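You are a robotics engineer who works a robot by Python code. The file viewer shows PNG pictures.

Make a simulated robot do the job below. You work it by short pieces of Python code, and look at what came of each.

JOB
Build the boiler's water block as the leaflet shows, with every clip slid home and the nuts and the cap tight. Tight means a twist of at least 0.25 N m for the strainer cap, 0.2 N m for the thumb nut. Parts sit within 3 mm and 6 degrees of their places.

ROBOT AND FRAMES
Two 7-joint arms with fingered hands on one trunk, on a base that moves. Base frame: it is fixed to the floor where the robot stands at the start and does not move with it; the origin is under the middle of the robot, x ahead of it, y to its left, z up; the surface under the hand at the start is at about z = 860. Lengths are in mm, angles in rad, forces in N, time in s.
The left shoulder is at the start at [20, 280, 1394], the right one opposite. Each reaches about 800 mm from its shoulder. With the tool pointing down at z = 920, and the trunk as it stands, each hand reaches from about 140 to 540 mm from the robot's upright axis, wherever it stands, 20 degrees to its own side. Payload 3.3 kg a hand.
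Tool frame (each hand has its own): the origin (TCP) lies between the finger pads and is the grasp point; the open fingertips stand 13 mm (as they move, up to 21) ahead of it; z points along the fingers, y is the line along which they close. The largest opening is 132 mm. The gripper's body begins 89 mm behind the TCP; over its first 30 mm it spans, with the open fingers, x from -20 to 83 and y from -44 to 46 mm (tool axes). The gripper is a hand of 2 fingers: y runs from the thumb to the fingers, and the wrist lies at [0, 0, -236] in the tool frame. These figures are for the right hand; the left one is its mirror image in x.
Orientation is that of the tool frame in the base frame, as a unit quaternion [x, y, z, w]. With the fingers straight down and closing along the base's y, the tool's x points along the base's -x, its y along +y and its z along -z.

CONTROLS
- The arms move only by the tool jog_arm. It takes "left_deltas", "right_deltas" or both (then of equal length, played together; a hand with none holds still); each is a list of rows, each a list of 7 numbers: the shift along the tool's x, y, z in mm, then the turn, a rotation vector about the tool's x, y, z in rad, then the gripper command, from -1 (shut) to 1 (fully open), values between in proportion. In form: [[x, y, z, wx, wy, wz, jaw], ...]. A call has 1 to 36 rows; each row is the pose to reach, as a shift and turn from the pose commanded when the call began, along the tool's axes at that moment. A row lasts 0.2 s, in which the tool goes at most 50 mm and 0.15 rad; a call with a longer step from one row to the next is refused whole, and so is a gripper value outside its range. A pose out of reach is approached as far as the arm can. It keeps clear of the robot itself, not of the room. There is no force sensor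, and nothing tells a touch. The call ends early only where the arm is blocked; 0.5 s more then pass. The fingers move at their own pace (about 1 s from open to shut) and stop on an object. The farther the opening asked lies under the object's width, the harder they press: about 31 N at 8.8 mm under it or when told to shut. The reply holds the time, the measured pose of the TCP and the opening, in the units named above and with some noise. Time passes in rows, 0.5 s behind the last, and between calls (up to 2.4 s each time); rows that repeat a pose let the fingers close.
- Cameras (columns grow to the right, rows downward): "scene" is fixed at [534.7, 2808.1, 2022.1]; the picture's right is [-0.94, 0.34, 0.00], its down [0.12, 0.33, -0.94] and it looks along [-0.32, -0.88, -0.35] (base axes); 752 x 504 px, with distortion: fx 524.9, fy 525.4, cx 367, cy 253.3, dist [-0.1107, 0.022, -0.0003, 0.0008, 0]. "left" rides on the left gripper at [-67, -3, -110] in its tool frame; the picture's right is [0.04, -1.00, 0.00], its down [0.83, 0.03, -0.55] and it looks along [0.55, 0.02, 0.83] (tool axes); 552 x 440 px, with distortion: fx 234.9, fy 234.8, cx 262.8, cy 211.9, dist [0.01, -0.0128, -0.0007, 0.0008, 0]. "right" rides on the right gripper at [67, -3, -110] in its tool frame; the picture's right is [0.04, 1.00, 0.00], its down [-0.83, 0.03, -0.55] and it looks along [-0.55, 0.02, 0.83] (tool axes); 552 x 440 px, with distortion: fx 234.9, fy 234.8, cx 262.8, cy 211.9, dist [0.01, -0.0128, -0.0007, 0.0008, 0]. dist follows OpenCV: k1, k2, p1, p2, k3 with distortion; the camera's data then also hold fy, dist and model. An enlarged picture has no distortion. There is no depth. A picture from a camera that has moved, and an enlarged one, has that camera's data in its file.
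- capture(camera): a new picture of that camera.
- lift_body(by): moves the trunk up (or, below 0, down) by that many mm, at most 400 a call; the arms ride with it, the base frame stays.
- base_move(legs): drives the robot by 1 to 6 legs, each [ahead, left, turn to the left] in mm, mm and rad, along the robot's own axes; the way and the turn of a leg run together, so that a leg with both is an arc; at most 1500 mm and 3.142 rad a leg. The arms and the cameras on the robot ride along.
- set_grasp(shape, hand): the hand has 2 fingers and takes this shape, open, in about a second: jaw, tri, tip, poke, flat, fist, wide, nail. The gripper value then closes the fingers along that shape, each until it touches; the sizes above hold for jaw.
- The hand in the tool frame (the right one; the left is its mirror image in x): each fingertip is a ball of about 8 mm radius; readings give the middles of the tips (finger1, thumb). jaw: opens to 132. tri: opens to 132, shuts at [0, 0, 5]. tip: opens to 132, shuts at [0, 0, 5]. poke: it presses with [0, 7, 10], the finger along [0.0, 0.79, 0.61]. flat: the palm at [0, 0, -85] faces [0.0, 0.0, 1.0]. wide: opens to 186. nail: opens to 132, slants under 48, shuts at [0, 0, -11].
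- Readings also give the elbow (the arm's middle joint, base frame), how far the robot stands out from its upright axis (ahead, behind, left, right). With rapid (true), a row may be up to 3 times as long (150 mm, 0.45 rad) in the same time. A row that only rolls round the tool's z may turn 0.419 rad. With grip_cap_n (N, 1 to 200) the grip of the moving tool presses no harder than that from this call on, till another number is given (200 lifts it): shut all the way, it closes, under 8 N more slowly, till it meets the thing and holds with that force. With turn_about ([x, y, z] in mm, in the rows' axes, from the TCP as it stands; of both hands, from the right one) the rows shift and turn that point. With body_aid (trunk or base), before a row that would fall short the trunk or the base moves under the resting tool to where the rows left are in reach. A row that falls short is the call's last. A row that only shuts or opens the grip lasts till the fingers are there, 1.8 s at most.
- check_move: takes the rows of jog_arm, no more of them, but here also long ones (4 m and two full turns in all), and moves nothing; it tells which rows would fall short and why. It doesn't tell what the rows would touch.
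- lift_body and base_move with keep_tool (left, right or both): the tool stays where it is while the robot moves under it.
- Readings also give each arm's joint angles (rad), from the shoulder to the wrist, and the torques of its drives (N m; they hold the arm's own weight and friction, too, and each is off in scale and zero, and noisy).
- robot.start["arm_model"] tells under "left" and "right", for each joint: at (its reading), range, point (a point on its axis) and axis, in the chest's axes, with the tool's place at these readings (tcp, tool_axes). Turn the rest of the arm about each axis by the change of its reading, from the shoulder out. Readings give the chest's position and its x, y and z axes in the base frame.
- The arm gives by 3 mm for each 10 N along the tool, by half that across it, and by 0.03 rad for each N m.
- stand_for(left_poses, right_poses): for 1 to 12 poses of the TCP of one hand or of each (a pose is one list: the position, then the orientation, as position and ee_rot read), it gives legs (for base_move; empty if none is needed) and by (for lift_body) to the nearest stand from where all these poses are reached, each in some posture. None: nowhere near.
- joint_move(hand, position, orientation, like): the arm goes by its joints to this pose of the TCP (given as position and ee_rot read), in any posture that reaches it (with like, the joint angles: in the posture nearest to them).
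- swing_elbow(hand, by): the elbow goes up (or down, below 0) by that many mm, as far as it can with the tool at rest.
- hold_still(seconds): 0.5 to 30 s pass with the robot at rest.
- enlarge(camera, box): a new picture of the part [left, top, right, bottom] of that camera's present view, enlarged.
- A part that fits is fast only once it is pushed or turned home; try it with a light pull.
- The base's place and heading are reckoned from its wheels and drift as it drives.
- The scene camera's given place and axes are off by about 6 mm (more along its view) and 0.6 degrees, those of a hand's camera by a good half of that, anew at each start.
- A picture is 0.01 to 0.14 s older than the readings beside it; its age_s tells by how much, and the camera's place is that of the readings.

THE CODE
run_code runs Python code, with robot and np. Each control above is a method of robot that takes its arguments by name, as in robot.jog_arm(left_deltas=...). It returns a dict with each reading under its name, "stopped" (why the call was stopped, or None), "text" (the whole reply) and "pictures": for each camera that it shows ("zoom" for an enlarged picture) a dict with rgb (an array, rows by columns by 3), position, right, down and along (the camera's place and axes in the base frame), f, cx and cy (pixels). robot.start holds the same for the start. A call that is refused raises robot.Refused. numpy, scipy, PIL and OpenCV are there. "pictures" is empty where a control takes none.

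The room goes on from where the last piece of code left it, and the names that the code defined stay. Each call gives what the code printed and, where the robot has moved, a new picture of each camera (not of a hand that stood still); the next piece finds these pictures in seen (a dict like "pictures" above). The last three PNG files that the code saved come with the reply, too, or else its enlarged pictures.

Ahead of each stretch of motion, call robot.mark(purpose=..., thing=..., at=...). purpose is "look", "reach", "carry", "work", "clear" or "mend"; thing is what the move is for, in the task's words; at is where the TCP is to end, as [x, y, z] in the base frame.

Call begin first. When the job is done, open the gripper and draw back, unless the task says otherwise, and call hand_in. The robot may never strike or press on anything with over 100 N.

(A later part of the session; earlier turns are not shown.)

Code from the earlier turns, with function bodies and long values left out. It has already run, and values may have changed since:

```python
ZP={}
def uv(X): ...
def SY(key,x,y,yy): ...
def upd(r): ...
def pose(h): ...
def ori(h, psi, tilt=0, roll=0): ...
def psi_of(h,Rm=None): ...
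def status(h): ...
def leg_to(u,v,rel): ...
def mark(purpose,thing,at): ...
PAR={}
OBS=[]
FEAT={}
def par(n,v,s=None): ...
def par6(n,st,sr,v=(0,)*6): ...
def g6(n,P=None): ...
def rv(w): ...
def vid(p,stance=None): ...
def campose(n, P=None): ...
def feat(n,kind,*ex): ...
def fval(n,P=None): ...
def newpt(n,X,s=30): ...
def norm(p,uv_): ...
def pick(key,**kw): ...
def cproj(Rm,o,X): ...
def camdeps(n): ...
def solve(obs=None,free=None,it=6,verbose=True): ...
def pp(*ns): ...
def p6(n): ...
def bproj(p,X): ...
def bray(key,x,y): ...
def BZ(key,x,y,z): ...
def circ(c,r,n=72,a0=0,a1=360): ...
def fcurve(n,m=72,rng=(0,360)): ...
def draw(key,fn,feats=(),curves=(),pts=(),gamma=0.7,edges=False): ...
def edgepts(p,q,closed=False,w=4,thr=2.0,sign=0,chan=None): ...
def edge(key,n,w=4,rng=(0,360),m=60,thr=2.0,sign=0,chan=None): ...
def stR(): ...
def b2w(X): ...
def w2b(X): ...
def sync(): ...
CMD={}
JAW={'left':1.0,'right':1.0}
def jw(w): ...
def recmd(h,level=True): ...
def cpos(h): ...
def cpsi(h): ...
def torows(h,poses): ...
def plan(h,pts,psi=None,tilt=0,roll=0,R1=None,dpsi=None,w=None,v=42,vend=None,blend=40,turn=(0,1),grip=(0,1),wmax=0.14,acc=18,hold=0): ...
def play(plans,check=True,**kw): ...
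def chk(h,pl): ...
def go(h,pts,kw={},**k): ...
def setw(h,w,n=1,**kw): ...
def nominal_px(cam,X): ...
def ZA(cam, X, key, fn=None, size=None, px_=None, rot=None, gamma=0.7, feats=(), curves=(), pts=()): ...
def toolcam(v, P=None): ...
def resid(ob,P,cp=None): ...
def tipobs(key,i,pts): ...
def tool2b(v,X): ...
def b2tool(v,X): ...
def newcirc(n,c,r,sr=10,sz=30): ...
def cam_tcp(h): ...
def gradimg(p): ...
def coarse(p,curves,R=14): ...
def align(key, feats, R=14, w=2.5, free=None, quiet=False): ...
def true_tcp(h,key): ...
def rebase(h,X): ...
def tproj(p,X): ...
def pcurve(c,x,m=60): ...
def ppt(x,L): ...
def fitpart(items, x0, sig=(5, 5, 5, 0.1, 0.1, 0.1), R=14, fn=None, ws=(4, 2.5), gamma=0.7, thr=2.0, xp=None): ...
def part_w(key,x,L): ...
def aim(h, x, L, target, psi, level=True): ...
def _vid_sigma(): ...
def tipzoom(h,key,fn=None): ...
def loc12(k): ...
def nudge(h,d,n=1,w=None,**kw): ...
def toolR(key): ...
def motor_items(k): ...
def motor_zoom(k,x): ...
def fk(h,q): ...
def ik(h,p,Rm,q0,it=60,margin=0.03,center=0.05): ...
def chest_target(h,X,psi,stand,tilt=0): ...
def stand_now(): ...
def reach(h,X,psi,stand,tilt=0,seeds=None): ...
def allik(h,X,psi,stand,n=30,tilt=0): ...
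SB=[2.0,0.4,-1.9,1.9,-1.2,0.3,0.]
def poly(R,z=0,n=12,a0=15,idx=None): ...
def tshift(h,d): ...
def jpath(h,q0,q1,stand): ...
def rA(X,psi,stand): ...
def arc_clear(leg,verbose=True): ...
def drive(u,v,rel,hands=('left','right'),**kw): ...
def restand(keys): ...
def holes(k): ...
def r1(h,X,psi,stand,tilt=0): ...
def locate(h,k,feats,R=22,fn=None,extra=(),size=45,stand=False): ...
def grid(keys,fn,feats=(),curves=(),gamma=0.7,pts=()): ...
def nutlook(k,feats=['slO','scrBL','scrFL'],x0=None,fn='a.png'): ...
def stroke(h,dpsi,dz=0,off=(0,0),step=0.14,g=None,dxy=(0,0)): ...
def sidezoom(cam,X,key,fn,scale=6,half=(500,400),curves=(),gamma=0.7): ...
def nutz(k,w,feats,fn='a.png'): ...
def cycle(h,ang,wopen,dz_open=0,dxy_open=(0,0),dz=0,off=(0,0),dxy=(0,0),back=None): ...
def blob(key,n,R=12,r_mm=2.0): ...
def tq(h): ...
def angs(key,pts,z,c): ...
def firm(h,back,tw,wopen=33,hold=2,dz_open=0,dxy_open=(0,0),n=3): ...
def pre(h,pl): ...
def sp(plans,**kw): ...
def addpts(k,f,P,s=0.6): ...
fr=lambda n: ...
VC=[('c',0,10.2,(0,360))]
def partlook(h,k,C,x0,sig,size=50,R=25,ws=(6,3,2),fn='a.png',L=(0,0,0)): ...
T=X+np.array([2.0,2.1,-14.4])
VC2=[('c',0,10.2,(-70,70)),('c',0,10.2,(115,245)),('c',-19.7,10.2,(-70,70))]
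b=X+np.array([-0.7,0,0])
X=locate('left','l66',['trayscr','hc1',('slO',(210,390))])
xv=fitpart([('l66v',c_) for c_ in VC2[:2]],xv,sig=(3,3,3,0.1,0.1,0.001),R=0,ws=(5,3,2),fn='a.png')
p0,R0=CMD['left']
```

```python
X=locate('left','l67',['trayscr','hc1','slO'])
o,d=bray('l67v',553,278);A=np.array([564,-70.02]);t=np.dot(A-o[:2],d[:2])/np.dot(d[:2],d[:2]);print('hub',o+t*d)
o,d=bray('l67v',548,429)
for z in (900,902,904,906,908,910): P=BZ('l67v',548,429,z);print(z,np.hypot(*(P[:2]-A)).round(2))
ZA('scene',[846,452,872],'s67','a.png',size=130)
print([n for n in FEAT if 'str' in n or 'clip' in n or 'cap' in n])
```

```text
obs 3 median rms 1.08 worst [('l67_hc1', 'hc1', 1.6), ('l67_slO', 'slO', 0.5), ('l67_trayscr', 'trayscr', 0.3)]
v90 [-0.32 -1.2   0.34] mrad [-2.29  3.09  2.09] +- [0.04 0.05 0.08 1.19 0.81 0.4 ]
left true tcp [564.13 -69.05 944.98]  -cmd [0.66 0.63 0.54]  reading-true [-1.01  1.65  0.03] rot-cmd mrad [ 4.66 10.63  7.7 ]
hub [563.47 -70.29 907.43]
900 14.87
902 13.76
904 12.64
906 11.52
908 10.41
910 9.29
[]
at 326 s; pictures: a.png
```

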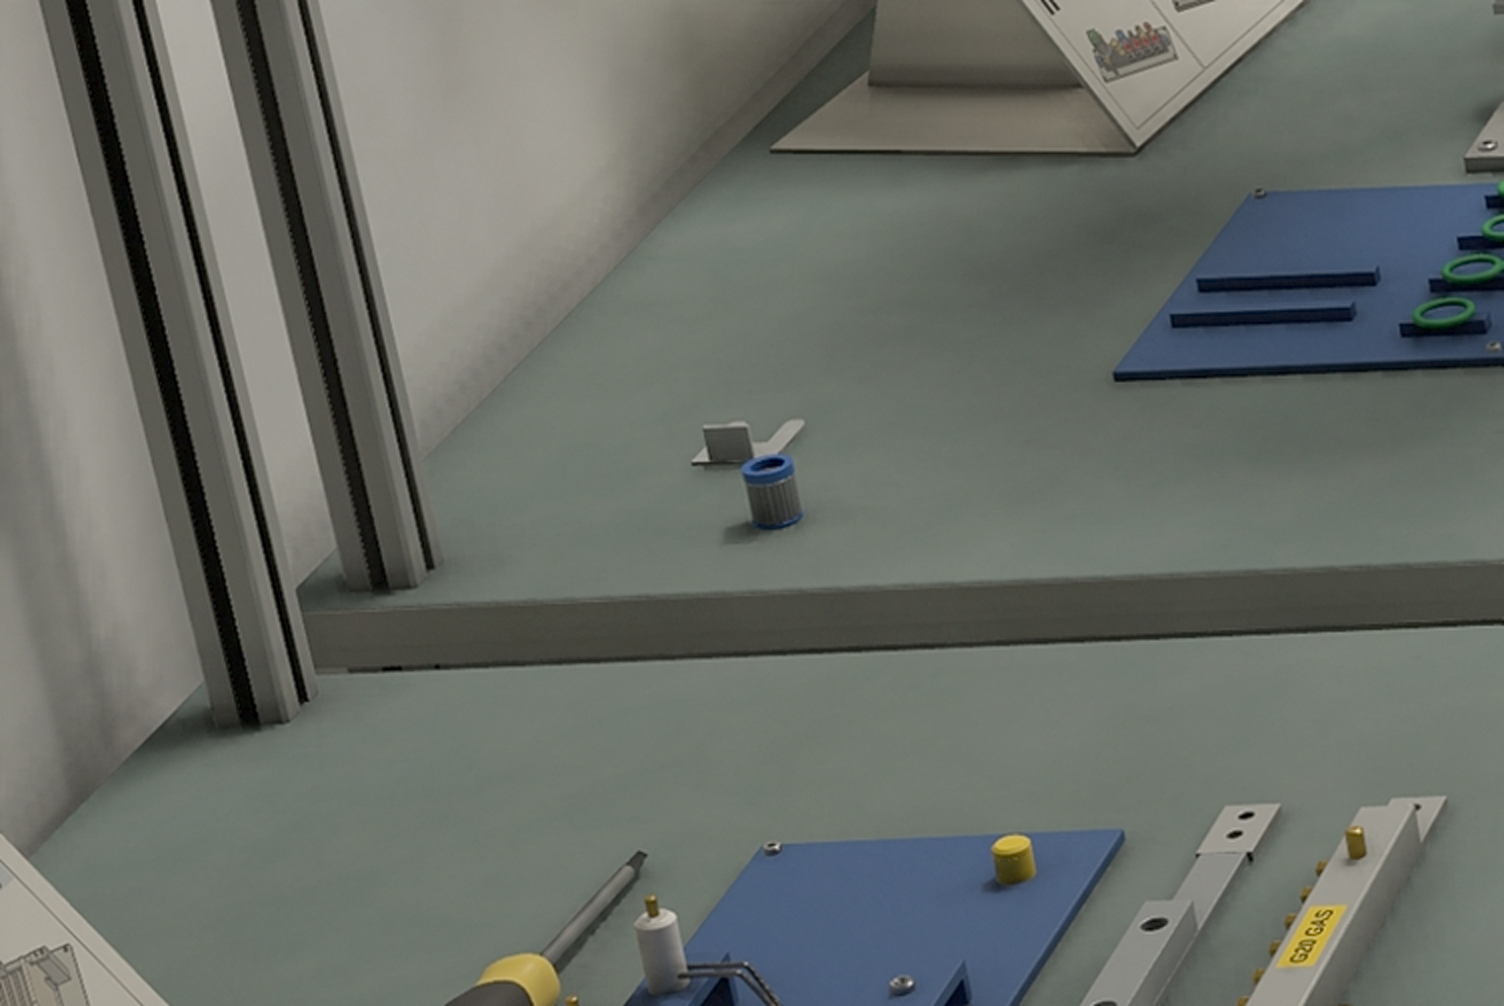

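```python
print(BZ('s67',777,518,859.5),BZ('s67',769,465,884.5))
rebase('left',X)
S0=BZ('s67',777,518,859.5)
mark('reach','strainer',[S0[0],S0[1],887])
pl=plan('left',[X+[0,0,28],[650,-62,980],[735,80,975],[S0[0]-8,S0[1]-25,945],[S0[0],S0[1],920]],psi=60,w=34,v=45,blend=35,turn=(0.15,0.95))
print(len(pl));r=sp({'left':pl},grip_cap_n=8)
ZA('left',[S0[0],S0[1],875],'l68s','a.png',size=60,rot=False)
```

```text
[846.92 452.53 859.5 ] [846.86 450.19 884.5 ]
21
left hand would fall short: row 15, 16, 17, 18, 19, 20, 21 (row 15: joint 3, 5 at its end (1 is at the shoulder); short by 8.0 mm and 0.035 rad; another posture of the arm reaches the last pose; with body_aid the robot looks for a place from which the rows are in reach)
left fingertips at the last pose, as now bent (base frame): [[925.0, 227.0, 915.0], [956.0, 193.0, 915.0]]
Traceback (most recent call last):
  File "code125", line 6, in <module>
    print(len(pl));r=sp({'left':pl},grip_cap_n=8)
                     ~~^^^^^^^^^^^^^^^^^^^^^^^^^^
  File "code102", line 11, in sp
    if not ok: raise Exception('not in reach')
               ^^^^^^^^^^^^^^^^^^^^^^^^^^^^^^^
Exception: not in reach
at 326 s; pictures: scene
```

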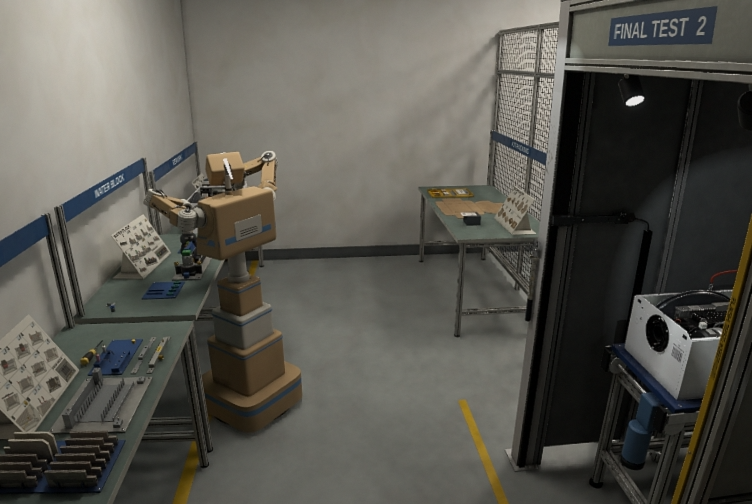

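```python
st=stand_now()
for P in ([780,250,960],[810,350,950],[847,452,920],[847,452,887]):
    p,Rm=chest_target('left',P,60,st)
    out=[]
    for s in (SB,[1.2,0.9,-1.7,1.3,-1.2,0.3,-1.5],[2.4,1.2,-2.4,1.3,-1.0,0.3,-1.5],[0.3,1.4,-0.5,1.3,-1.2,0.3,-1.5],[-0.6,2.0,0.7,1.3,-1.1,0.4,-1.5]):
        r_=ik('left',p,Rm,list(s),it=80);out.append((np.round(r_[0],2).tolist(),round(r_[1],1),round(r_[3],2)))
    print(P,p.round());[print('   ',o) for o in out]
```

```text
[780, 250, 960] [ 274.  475. -306.]
    ([2.08, 1.36, -2.18, 2.02, -1.44, 0.05, -0.78], np.float64(0.0), 0.03)
    ([2.08, 1.36, -2.18, 2.02, -1.44, 0.05, -0.78], np.float64(0.0), 0.03)
    ([2.08, 1.36, -2.18, 2.02, -1.44, 0.05, -0.78], np.float64(0.0), 0.03)
    ([2.08, 1.36, -2.18, 2.02, -1.44, 0.05, -0.78], np.float64(0.0), 0.03)
    ([-0.55, 2.05, 0.15, 2.06, -0.99, 0.16, -0.7], np.float64(0.0), 0.46)
[810, 350, 950] [ 233.  571. -316.]
    ([2.38, 1.51, -2.54, 1.69, -1.44, 0.03, -1.25], np.float64(24.9), 0.03)
    ([-0.06, 1.84, -0.32, 1.83, -1.14, 0.16, -1.15], np.float64(0.0), 0.33)
    ([-0.04, 1.82, -0.32, 1.83, -1.17, 0.15, -1.16], np.float64(0.0), 0.3)
    ([-0.14, 1.92, -0.35, 1.85, -1.01, 0.21, -1.11], np.float64(0.0), 0.46)
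    ([-0.14, 1.92, -0.35, 1.85, -1.01, 0.21, -1.11], np.float64(0.0), 0.45)
[847, 452, 920] [ 197.  674. -346.]
    ([0.97, 1.64, -1.23, 1.3, -1.34, 0.1, -1.73], np.float64(0.0), 0.13)
    ([1.15, 1.63, -1.39, 1.29, -1.36, 0.09, -1.74], np.float64(0.0), 0.11)
    ([1.28, 1.63, -1.5, 1.29, -1.37, 0.07, -1.74], np.float64(0.0), 0.1)
    ([-0.05, 1.79, -0.55, 1.4, -1.01, 0.32, -1.54], np.float64(0.0), 0.46)
    ([0.29, 1.69, -0.69, 1.34, -1.21, 0.2, -1.66], np.float64(0.0), 0.26)
[847, 452, 887] [ 197.  674. -379.]
    ([1.42, 1.6, -1.78, 1.26, -1.23, 0.11, -1.72], np.float64(0.0), 0.24)
    ([1.11, 1.6, -1.49, 1.27, -1.21, 0.12, -1.71], np.float64(0.0), 0.25)
    ([1.49, 1.6, -1.85, 1.26, -1.23, 0.11, -1.72], np.float64(0.0), 0.24)
    ([0.06, 1.64, -0.56, 1.3, -1.11, 0.19, -1.65], np.float64(0.0), 0.36)
    ([-0.6, 1.49, 0.37, 1.22, -1.33, 0.01, -1.79], np.float64(0.0), 0.13)
at 326 s; pictures: none, as the robot has not moved
```

```python
X=cpos('left')
for name,pts in dict(a=[[735,80,970],[860,230,925],[870,400,915],[847,452,915]],b=[[735,80,970],[900,230,925],[900,400,915],[847,452,915]],c=[[735,80,965],[830,230,915],[847,452,912]],d=[[735,80,970],[880,200,925],[915,330,915],[880,440,912],[847,452,912]]).items():
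    for ps in (60,):
        pl=plan('left',[X+[0,0,28],[650,-62,980]]+pts,psi=ps,w=34,v=45,blend=35,turn=(0.15,0.95))
        pl2=pl+[(b2w([847,452,887]),pl[-1][1],pl[-1][2])]
        print(name,ps,len(pl),pre('left',pl2))
```

```text
a 60 21 (True, array([844.81, 452.7 , 882.34]))
b 60 21 (True, array([844.81, 452.7 , 882.34]))
c 60 21 (True, array([844.81, 452.7 , 882.34]))
d 60 21 (True, array([844.81, 452.7 , 882.34]))
at 326 s; pictures: scene
```

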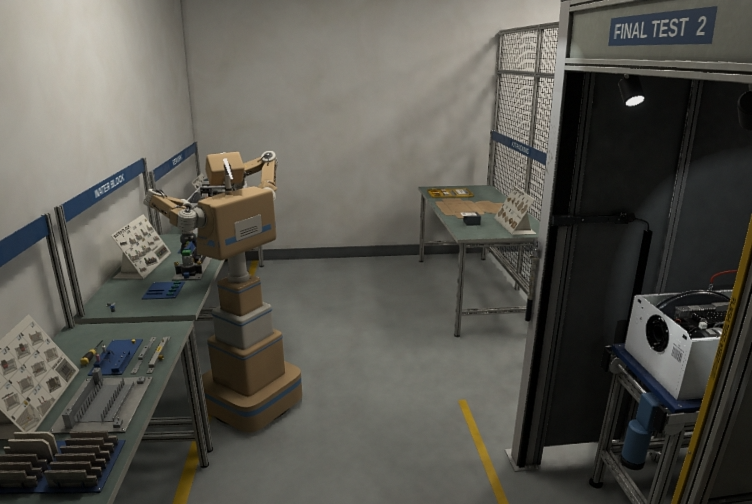

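```python
def waypl(h,W,g=None):
    return [(b2w(w[:3]),ori(h,w[3]),JAW[h] if g is None else g) for w in W]
for mid in ([[860,230,925,10],[870,400,915,50]],[[830,230,915,10],[840,350,915,40]],[[880,200,925,0],[915,330,915,30],[880,440,912,55]]):
    out=[[564,-70,975,-60],[650,-62,980,-50],[735,80,970,-25]]+mid+[[847,452,915,60],[847,452,887,60]]
    W=out+out[-2::-1]+[[564,-70,945,-60]]
    print(pre('left',waypl('left',W)))
```

```text
(True, array([562.74, -69.69, 940.01]))
(True, array([562.74, -69.69, 940.01]))
(True, array([562.74, -69.69, 940.01]))
at 326 s; pictures: scene
```

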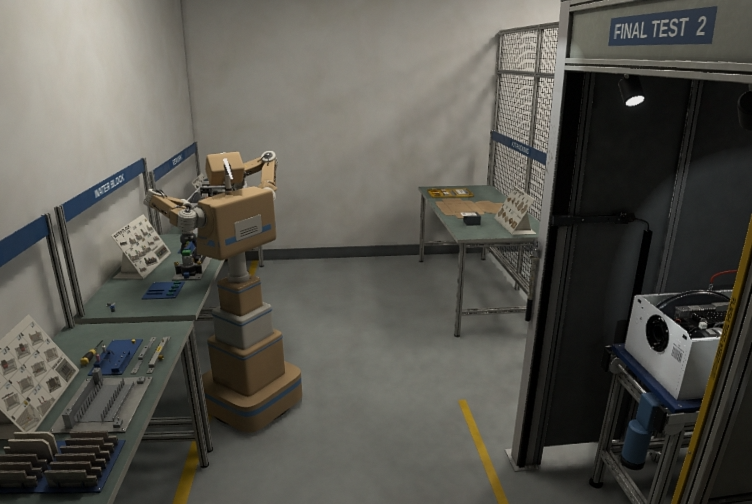

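```python
mark('reach','strainer',[847,452,887])
pl=plan('left',[X+[0,0,28],[650,-62,980],[735,80,968],[860,230,925],[870,400,916],[847,452,916]],psi=60,w=34,v=45,blend=35,turn=(0.15,0.95))
r=sp({'left':pl},grip_cap_n=8)
ZA('left',[847,452,875],'l68s','a.png',size=60,rot=False)
ZA('left',[885,375,865],'l68c','b.png',size=70,rot=False)
```

```text
left uvz [845.51 453.18 917.34] psi 60.20 lean(mrad) [-8.08  3.82] w 33.4 tips [[0.0, 25.3, 4.6], [0.4, -24.9, 4.9]]
   q [1.998, 1.682, -2.108, 1.314, -1.447, -0.014, -1.758] tau [3.52, -6.77, 4.83, 0.41, -0.03, 0.02, 0.0] elbow [ 651.  494. 1251.] chest z 1267.8 t 330.8
   meas-cmd [-1.49  1.18  1.34] rot mrad [3.84 8.07 3.56] rows 21
at 331 s; pictures: scene, left, a.png, b.png
```

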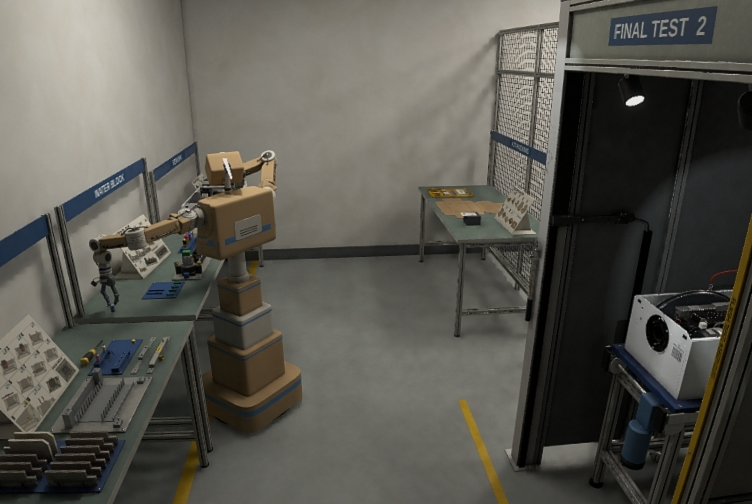

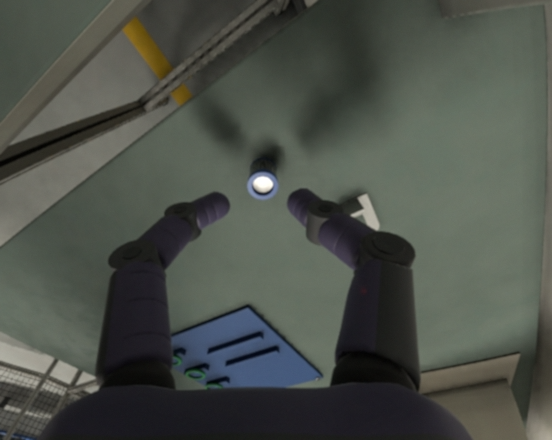

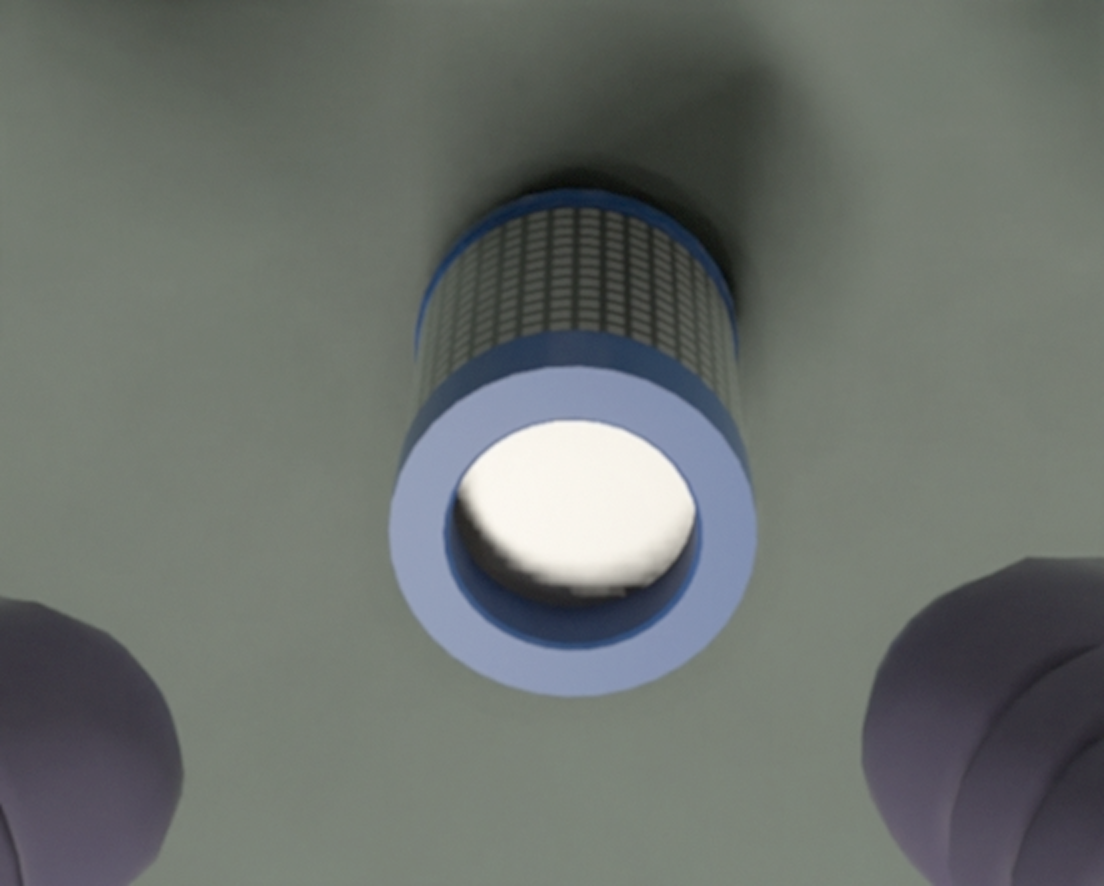

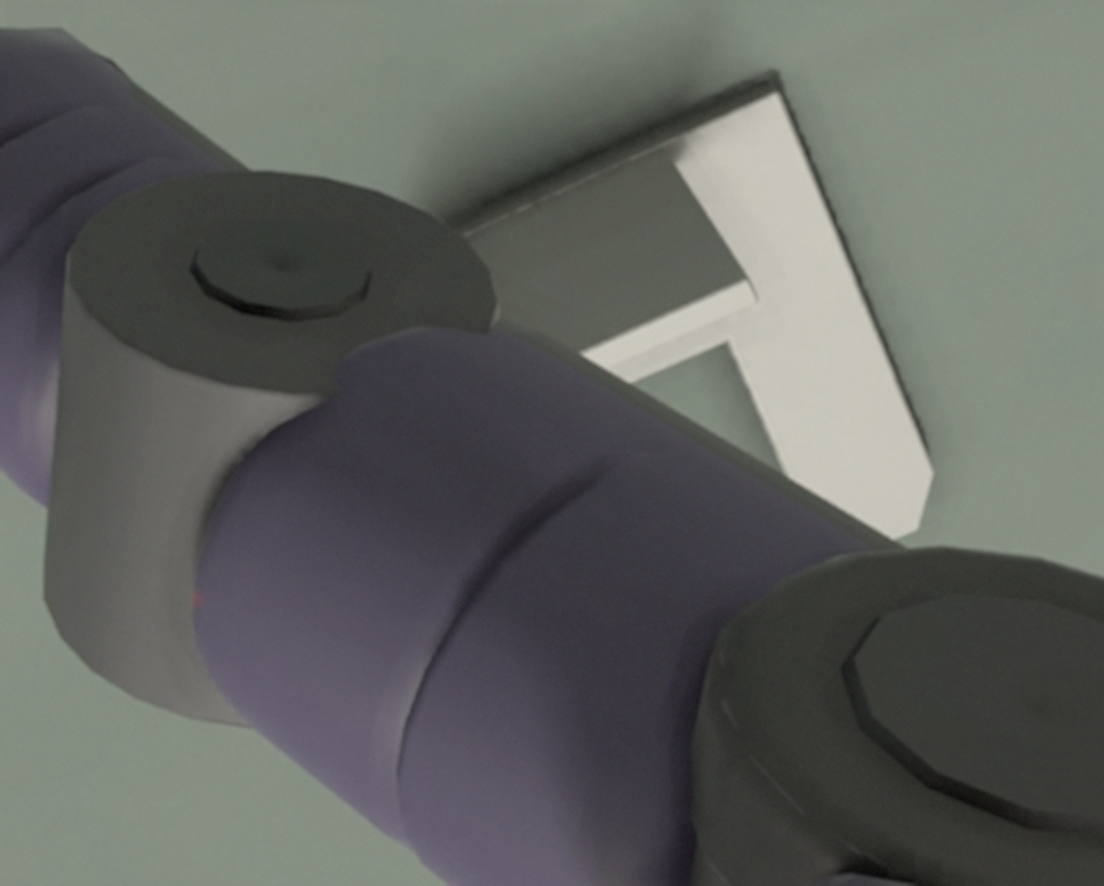

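```python
X=locate('left','l68',['trayscr'])
def cylfit(k,pre_,c,r,top,bot,z0=859.5,psi=None,fixr=False):
    par(pre_+'U',c[0],5);par(pre_+'V',c[1],5);par(pre_+'Z',c[2],8);par(pre_+'R',r,0.01 if fixr else 2);par(pre_+'Z0',z0,0.3)
    feat(pre_+'Top','circ',pre_+'U',pre_+'V',pre_+'Z',pre_+'R');feat(pre_+'Bot','circ',pre_+'U',pre_+'V',pre_+'Z0',pre_+'R')
    v=vid(ZP[k]);addpts(k,pre_+'Top',top);addpts(k,pre_+'Bot',bot)
    fr=lambda n:n in[pre_+a for a in 'UVZR']
    solve([o for o in OBS if o['v']==v],fr,verbose=False)
    edge(k,pre_+'Top',w=2.5);edge(k,pre_+'Bot',w=2.5,rng=(psi-60,psi+60))
    solve([o for o in OBS if o['v']==v],fr);print([(a,round(PAR[pre_+a],2)) for a in 'UVZR'],'tool',b2tool(v,fval(pre_+'Top')[:3]))
    draw(k,'a.png',feats=[pre_+'Top',pre_+'Bot'])
cylfit('l68s','sr',[847,452,885],10.2,[(574,365),(757,530),(573,696),(389,530)],[(578,188),(470,228),(690,228)],psi=60)
```

```text
obs 1 median rms 0.15 worst [('l68_trayscr', 'trayscr', 0.1)]
v91 [-0.68  0.41  0.22] mrad [-0.21  0.38 -1.36] +- [0.69 0.77 0.61 1.73 1.88 1.6 ]
left true tcp [845.29 453.16 915.92]  -cmd [-1.71  1.16 -0.08]  reading-true [0.22 0.02 1.42] rot-cmd mrad [4.47 6.79 1.49]
obs 3 median rms 0.39 worst [('l68s', 'srBot', 0.5), ('l68s', 'srTop', 0.3), ('l68_trayscr', 'trayscr', 0.1)]
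[('U', np.float64(847.31)), ('V', np.float64(451.13)), ('Z', np.float64(886.33)), ('R', np.float64(10.25))] tool [[ 0.79 -3.02 29.56]]
at 331 s; pictures: a.png
```

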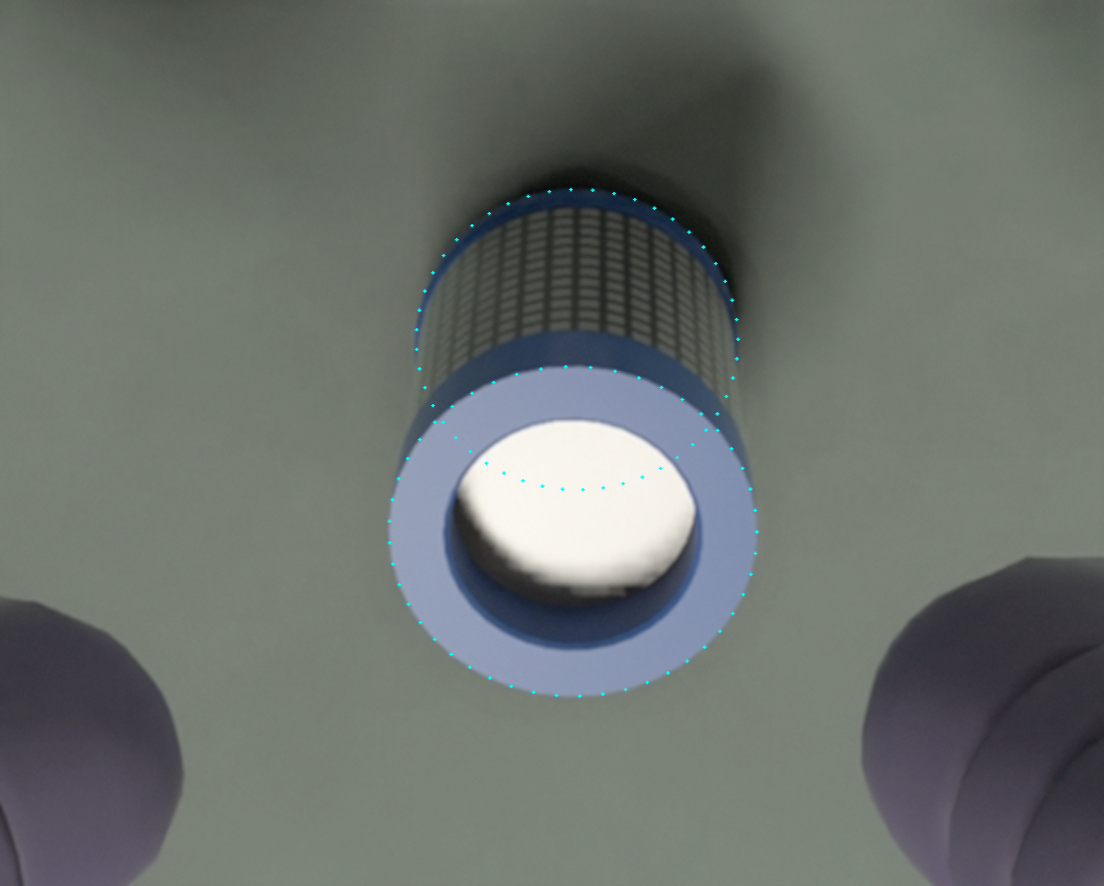

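```python
rebase('left',X)
T=np.array([PAR['srU'],PAR['srV'],PAR['srZ']+2.4])+stR()[0]@CMD['left'][1].apply([0,0.3,0]);print(T)
r=sp({'left':plan('left',[T+[0,0,12],T],psi=60,w=30,v=14)},grip_cap_n=8)
xs=partlook('left','l69s',VC,[0,-0.3,2.2,0,0,0],(5,5,5,0.005,0.005,0.001))
```

```text
[847.05 451.28 888.73]
left uvz [846.12 451.41 890.14] psi 60.20 lean(mrad) [-9.66  2.59] w 31.4 tips [[0.1, 22.2, 4.8], [-0.4, -22.4, 3.9]]
   q [1.929, 1.649, -2.204, 1.304, -1.295, 0.047, -1.733] tau [3.32, -5.64, 4.58, -0.26, -0.01, 0.04, 0.0] elbow [ 656.  485. 1251.] chest z 1267.8 t 331.9
   meas-cmd [-0.92  0.13  1.41] rot mrad [2.61 9.65 3.57] rows 3
part in tool [ 0.   -1.63  2.63] deg [0.18 0.02 0.  ] med res 0.13 [60]
at 332 s; pictures: scene, left, a.png
```

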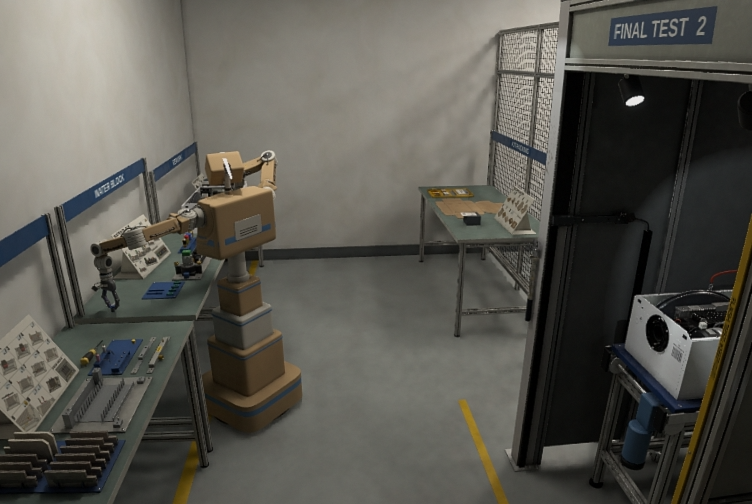

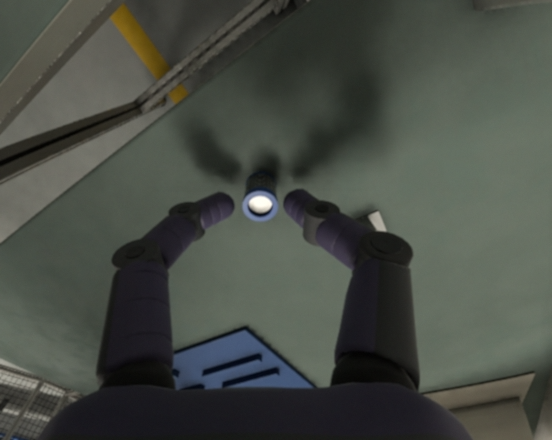

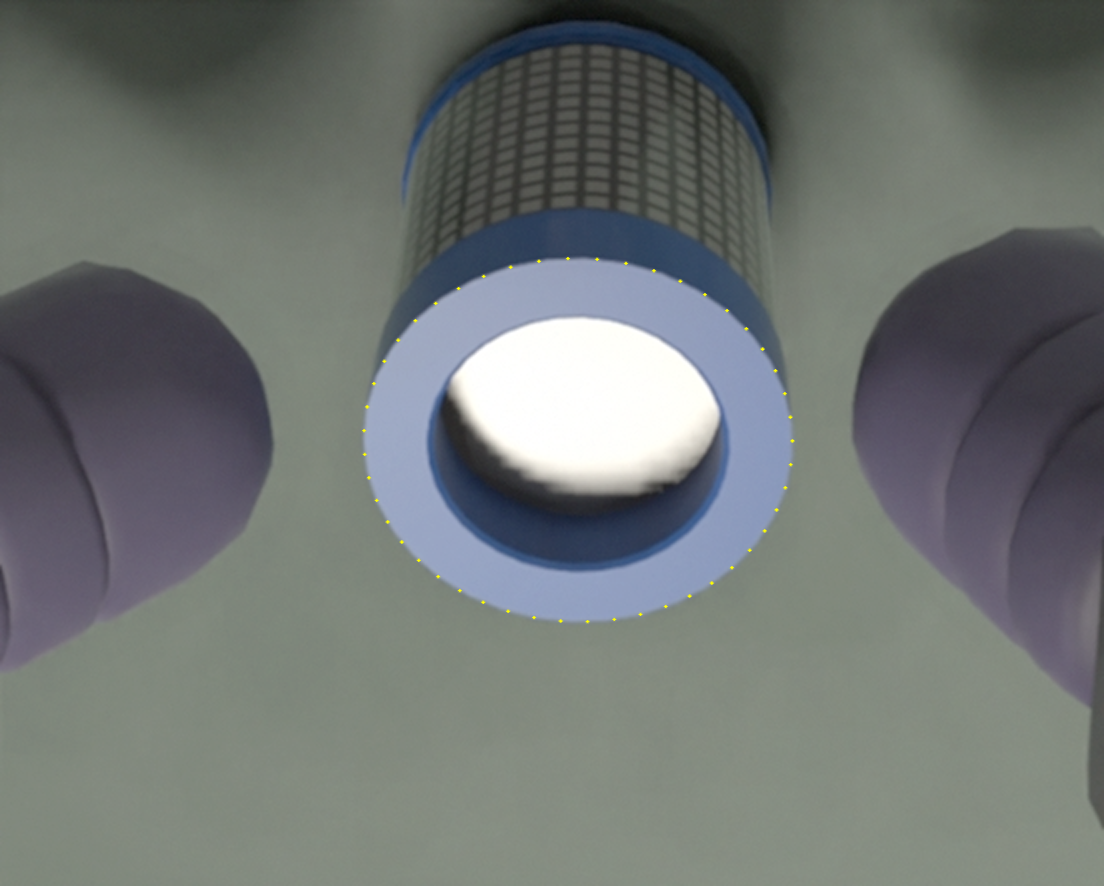

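```python
T=tshift('left',[0,-1.2,0.3]);R0=CMD['left'][1]
r=sp({'left':[(b2w(T),R0,JAW['left']),(b2w(T),R0,-1)]},grip_cap_n=8)
mark('carry','strainer into the sleeve',[564,-70,944])
c0=cpos('left')
pl=plan('left',[c0+[0,0,26],[868,400,918],[860,230,930],[735,80,972],[645,-64,984],[564,-70,982],[564,-70,972]],psi=-60,v=42,blend=30,turn=(0.05,0.85))
r=sp({'left':pl},grip_cap_n=8)
X=locate('left','l70',['trayscr','hc1',('slO',(190,400))])
ZA('left',[564,-70,955],'l70s',size=65,rot=False)
SC2=[('c',0,10.2,(-70,70)),('c',0,10.2,(115,245)),('c',-26.5,10.2,(-70,70))]
xs=fitpart([('l70s',c_) for c_ in SC2],np.array([-0.5,0,1,0,0,0.]),sig=(3,3,3,0.1,0.1,0.001),R=14,ws=(6,3,2),fn='a.png');part_w('l70s',xs,[0,0,-26.5])
```

```text
left uvz [848.22 450.97 889.04] psi 60.20 lean(mrad) [-9.66  2.59] w 16.0 tips [[-0.3, 15.0, 5.3], [-0.8, -16.1, 3.9]]
   q [1.925, 1.644, -2.208, 1.3, -1.288, 0.052, -1.73] tau [3.39, -5.32, 4.64, 0.07, 0.01, -0.04, 0.0] elbow [ 657.  483. 1253.] chest z 1267.8 t 333.1
   meas-cmd [0.14 0.29 0.61] rot mrad [2.61 9.65 3.57] rows 2
left uvz [564.59 -70.33 971.81] psi 300.11 lean(mrad) [-7.42  2.99] w 15.8 tips [[-0.3, 15.0, 5.3], [0.0, -14.3, 4.0]]
   q [1.855, 0.094, -1.869, 1.922, -1.22, 0.168, -1.679] tau [12.22, 1.28, 5.21, -0.23, -0.13, 0.01, 0.01] elbow [ 681.   81. 1341.] chest z 1270.3 t 338.5
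   meas-cmd [ 0.59 -0.33 -0.19] rot mrad [3.   7.42 1.87] rows 21
obs 3 median rms 2.08 worst [('l70_slO', 'slO', 3.0), ('l70_hc1', 'hc1', 1.5), ('l70_trayscr', 'trayscr', 0.3)]
v93 [ 0.68 -1.93 -1.33] mrad [ 0.1  -1.11  0.43] +- [0.06 0.09 0.13 1.38 0.94 0.47]
left true tcp [565.94 -70.8  970.32]  -cmd [ 1.94 -0.8  -1.68]  reading-true [-1.35  0.48  1.49] rot-cmd mrad [3.41 7.48 2.73]
part in tool [-0.98 -0.39  1.58] deg [-0.19 -0.15  0.  ] med res 0.22 [56, 56, 48]
point [565.98 -71.74 942.24] axis lean deg (u,v) [ 0.21 -0.21] x-dir -59.84
at 338 s; pictures: scene, left, a.png
```

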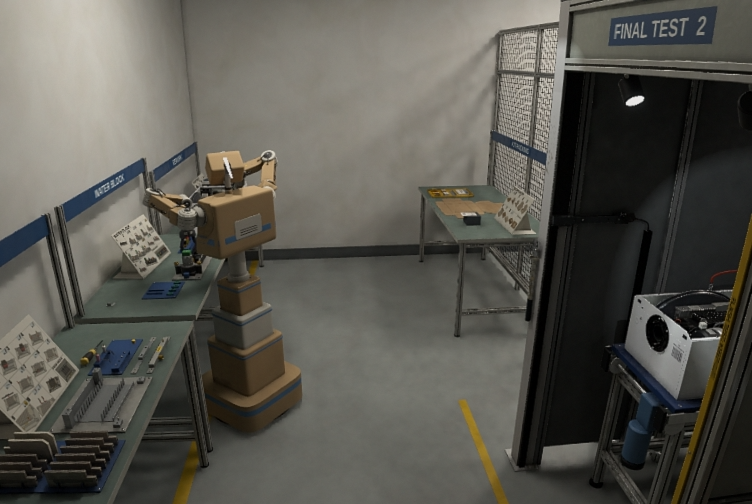

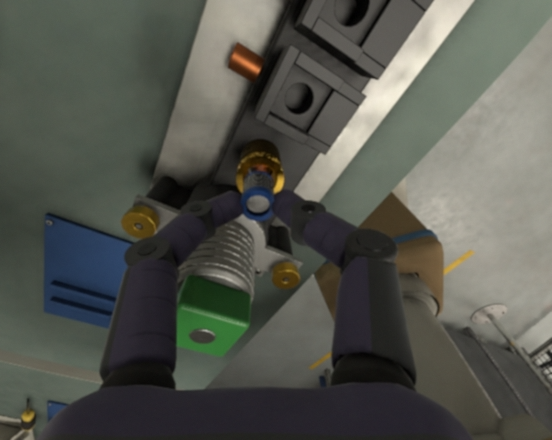

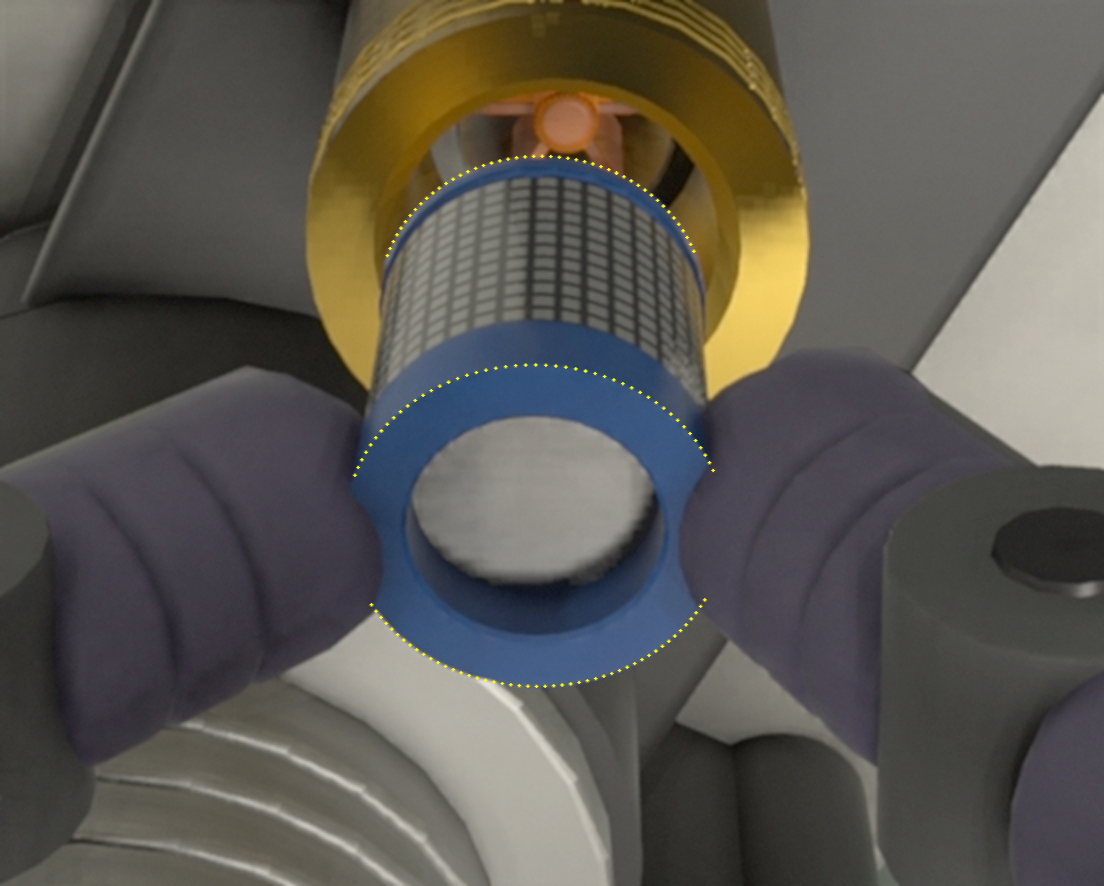

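```python
rebase('left',X)
T=X+np.array([-1.9,1.7,-11.0])
r=sp({'left':plan('left',[T+[0,0,5],T],psi=-60,v=8)},grip_cap_n=8)
X=locate('left','l71',['trayscr','hc1',('slO',(200,390))])
ZA('left',[564,-70,945],'l71s',size=65,rot=False)
xs=fitpart([('l71s',c_) for c_ in SC2],xs,sig=(3,3,3,0.1,0.1,0.001),R=0,ws=(5,3,2),fn='a.png');part_w('l71s',xs,[0,0,-26.5]);draw('l71s','b.png',feats=['slO','slIn'])
```

```text
left uvz [562.91 -70.28 961.01] psi 300.11 lean(mrad) [-7.42  2.99] w 15.8 tips [[-0.3, 15.0, 5.3], [0.0, -14.3, 4.0]]
   q [1.829, 0.084, -1.885, 1.916, -1.21, 0.14, -1.677] tau [11.5, 0.23, 5.04, -0.42, -0.11, -0.04, 0.01] elbow [ 686.   79. 1334.] chest z 1270.3 t 339.4
   meas-cmd [-1.13 -1.18  1.69] rot mrad [3.   7.42 1.87] rows 3
obs 3 median rms 1.62 worst [('l71_hc1', 'hc1', 2.7), ('l71_slO', 'slO', 1.1), ('l71_trayscr', 'trayscr', 0.6)]
v94 [ 2.46 -0.53  0.8 ] mrad [-0.45  2.53  0.73] +- [0.06 0.07 0.16 1.22 0.98 0.43]
left true tcp [563.72 -70.39 960.84]  -cmd [-0.32 -1.29  1.51]  reading-true [-0.81  0.11  0.17] rot-cmd mrad [ 2.   10.06  2.67]
part in tool [-1.06 -0.37  1.42] deg [-0.17 -0.04 -0.  ] med res 0.17 [56, 58, 56]
point [563.72 -71.39 932.91] axis lean deg (u,v) [ 0.43 -0.21] x-dir -59.85
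at 339 s; pictures: scene, left, a.png, b.png
```

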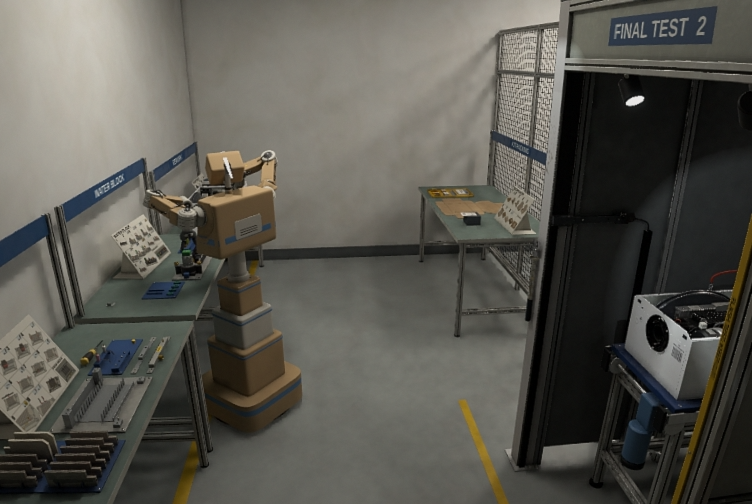

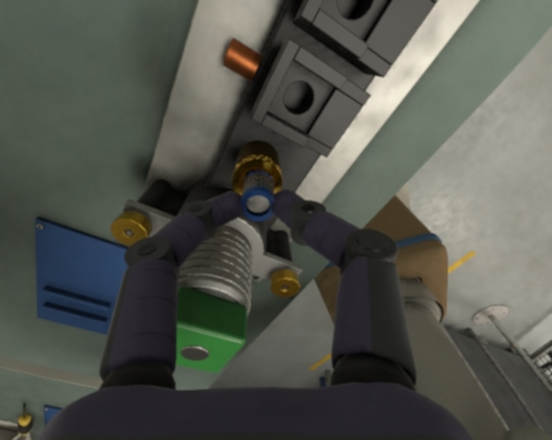

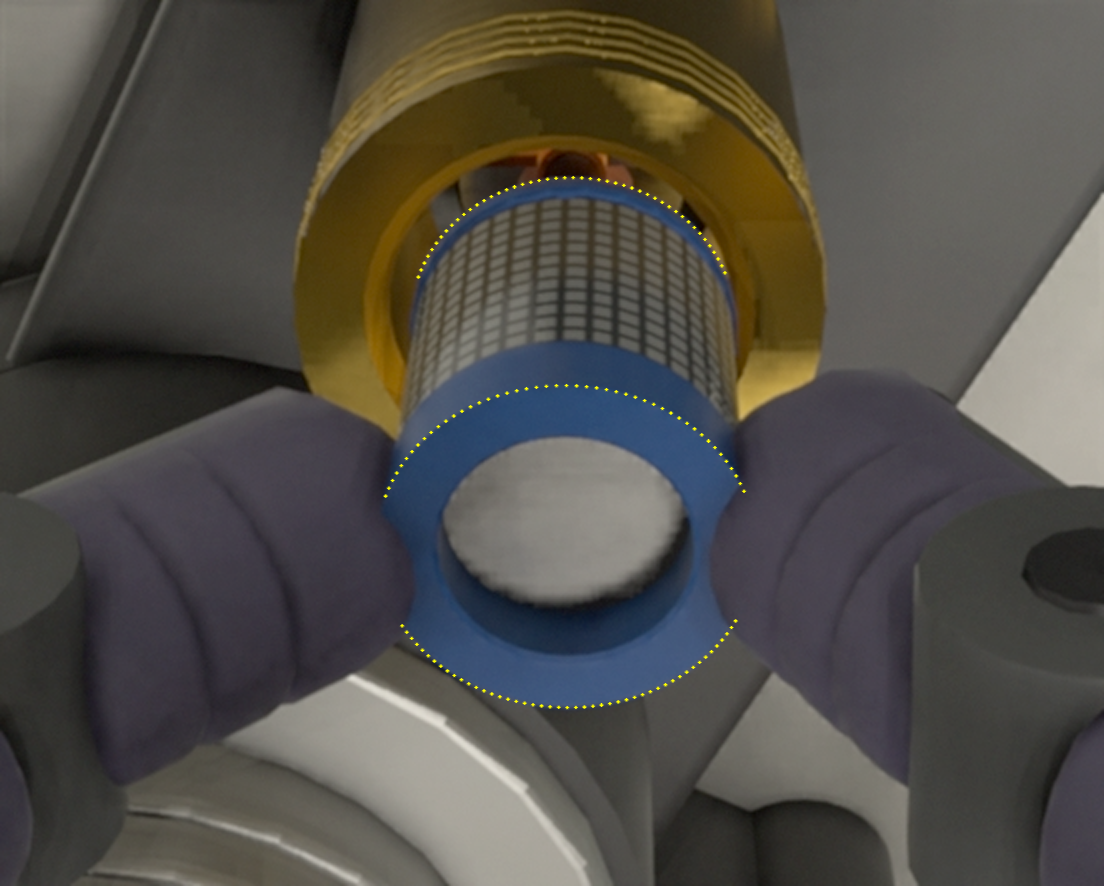

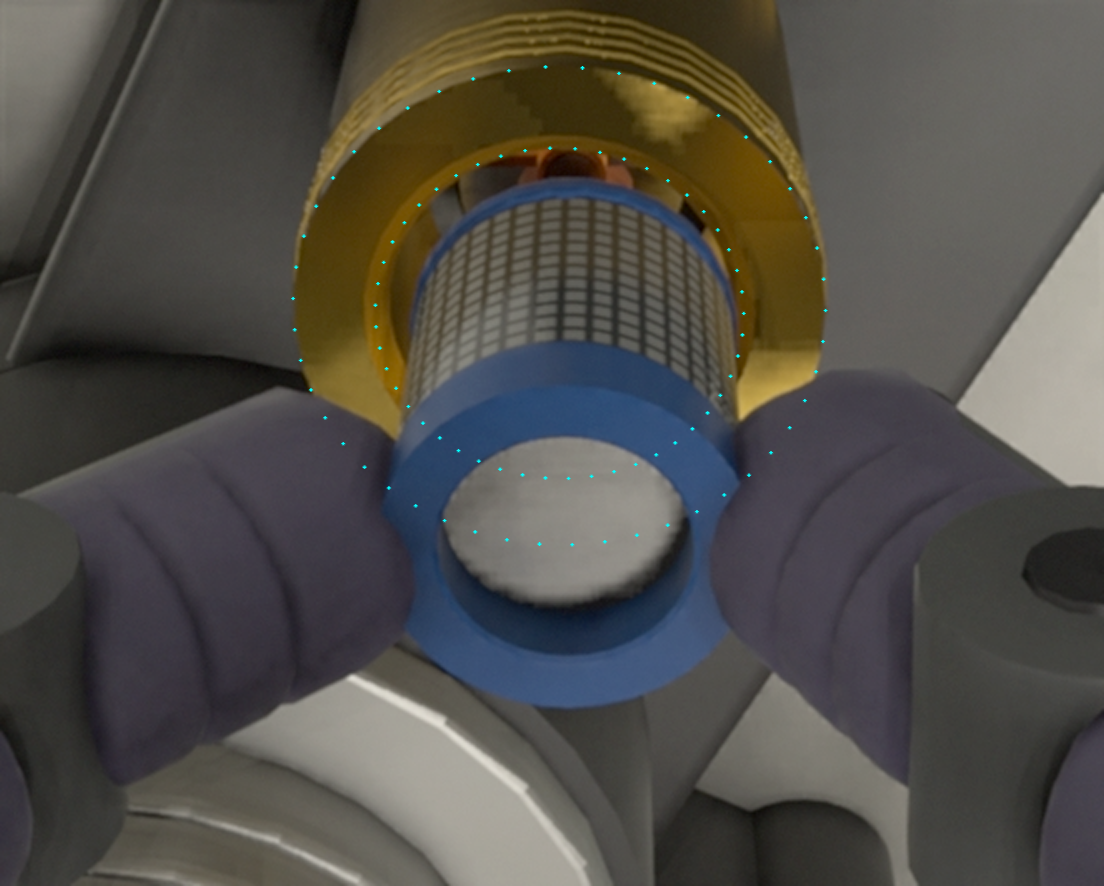

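```python
rebase('left',X);R0=CMD['left'][1];b=X+np.array([0.2,1.0,0])
r=sp({'left':[(b2w(b+[0,0,dz]),R0,-1) for dz in(-2,-5,-9,-13,-15.6)]},grip_cap_n=8)
X=locate('left','l72',['trayscr','hc1',('slO',(210,390))])
ZA('left',[564,-70,938],'l72s',size=65,rot=False)
xs=fitpart([('l72s',c_) for c_ in SC2[:2]],xs,sig=(3,3,3,0.1,0.1,0.001),R=0,ws=(5,3,2),fn='a.png');part_w('l72s',xs,[0,0,-26.5])
```

```text
left uvz [563.24 -67.46 946.41] psi 300.02 lean(mrad) [-3.71  1.5 ] w 16.0 tips [[-0.3, 15.0, 5.3], [0.0, -14.3, 4.0]]
   q [1.794, 0.079, -1.911, 1.908, -1.196, 0.099, -1.688] tau [10.78, -0.24, 4.8, 0.19, 0.11, 0.14, 0.05] elbow [ 686.   80. 1322.] chest z 1270.4 t 340.9
   meas-cmd [-0.68  1.93  1.18] rot mrad [1.5  3.71 0.29] rows 5
obs 3 median rms 1.36 worst [('l72_hc1', 'hc1', 2.4), ('l72_slO', 'slO', 0.9), ('l72_trayscr', 'trayscr', 0.8)]
v95 [ 1.85 -2.08 -0.22] mrad [0.03 3.38 2.08] +- [0.04 0.05 0.12 1.2  0.94 0.41]
left true tcp [564.39 -69.47 945.82]  -cmd [ 0.47 -0.08  0.58]  reading-true [-1.15  2.    0.6 ] rot-cmd mrad [ 2.61 10.12  2.46]
part in tool [-1.02 -0.38  1.47] deg [-0.48  0.06 -0.  ] med res 0.1 [56, 58]
point [564.45 -70.31 917.84] axis lean deg (u,v) [ 0.22 -0.49] x-dir -59.86
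at 341 s; pictures: scene, left, a.png
```

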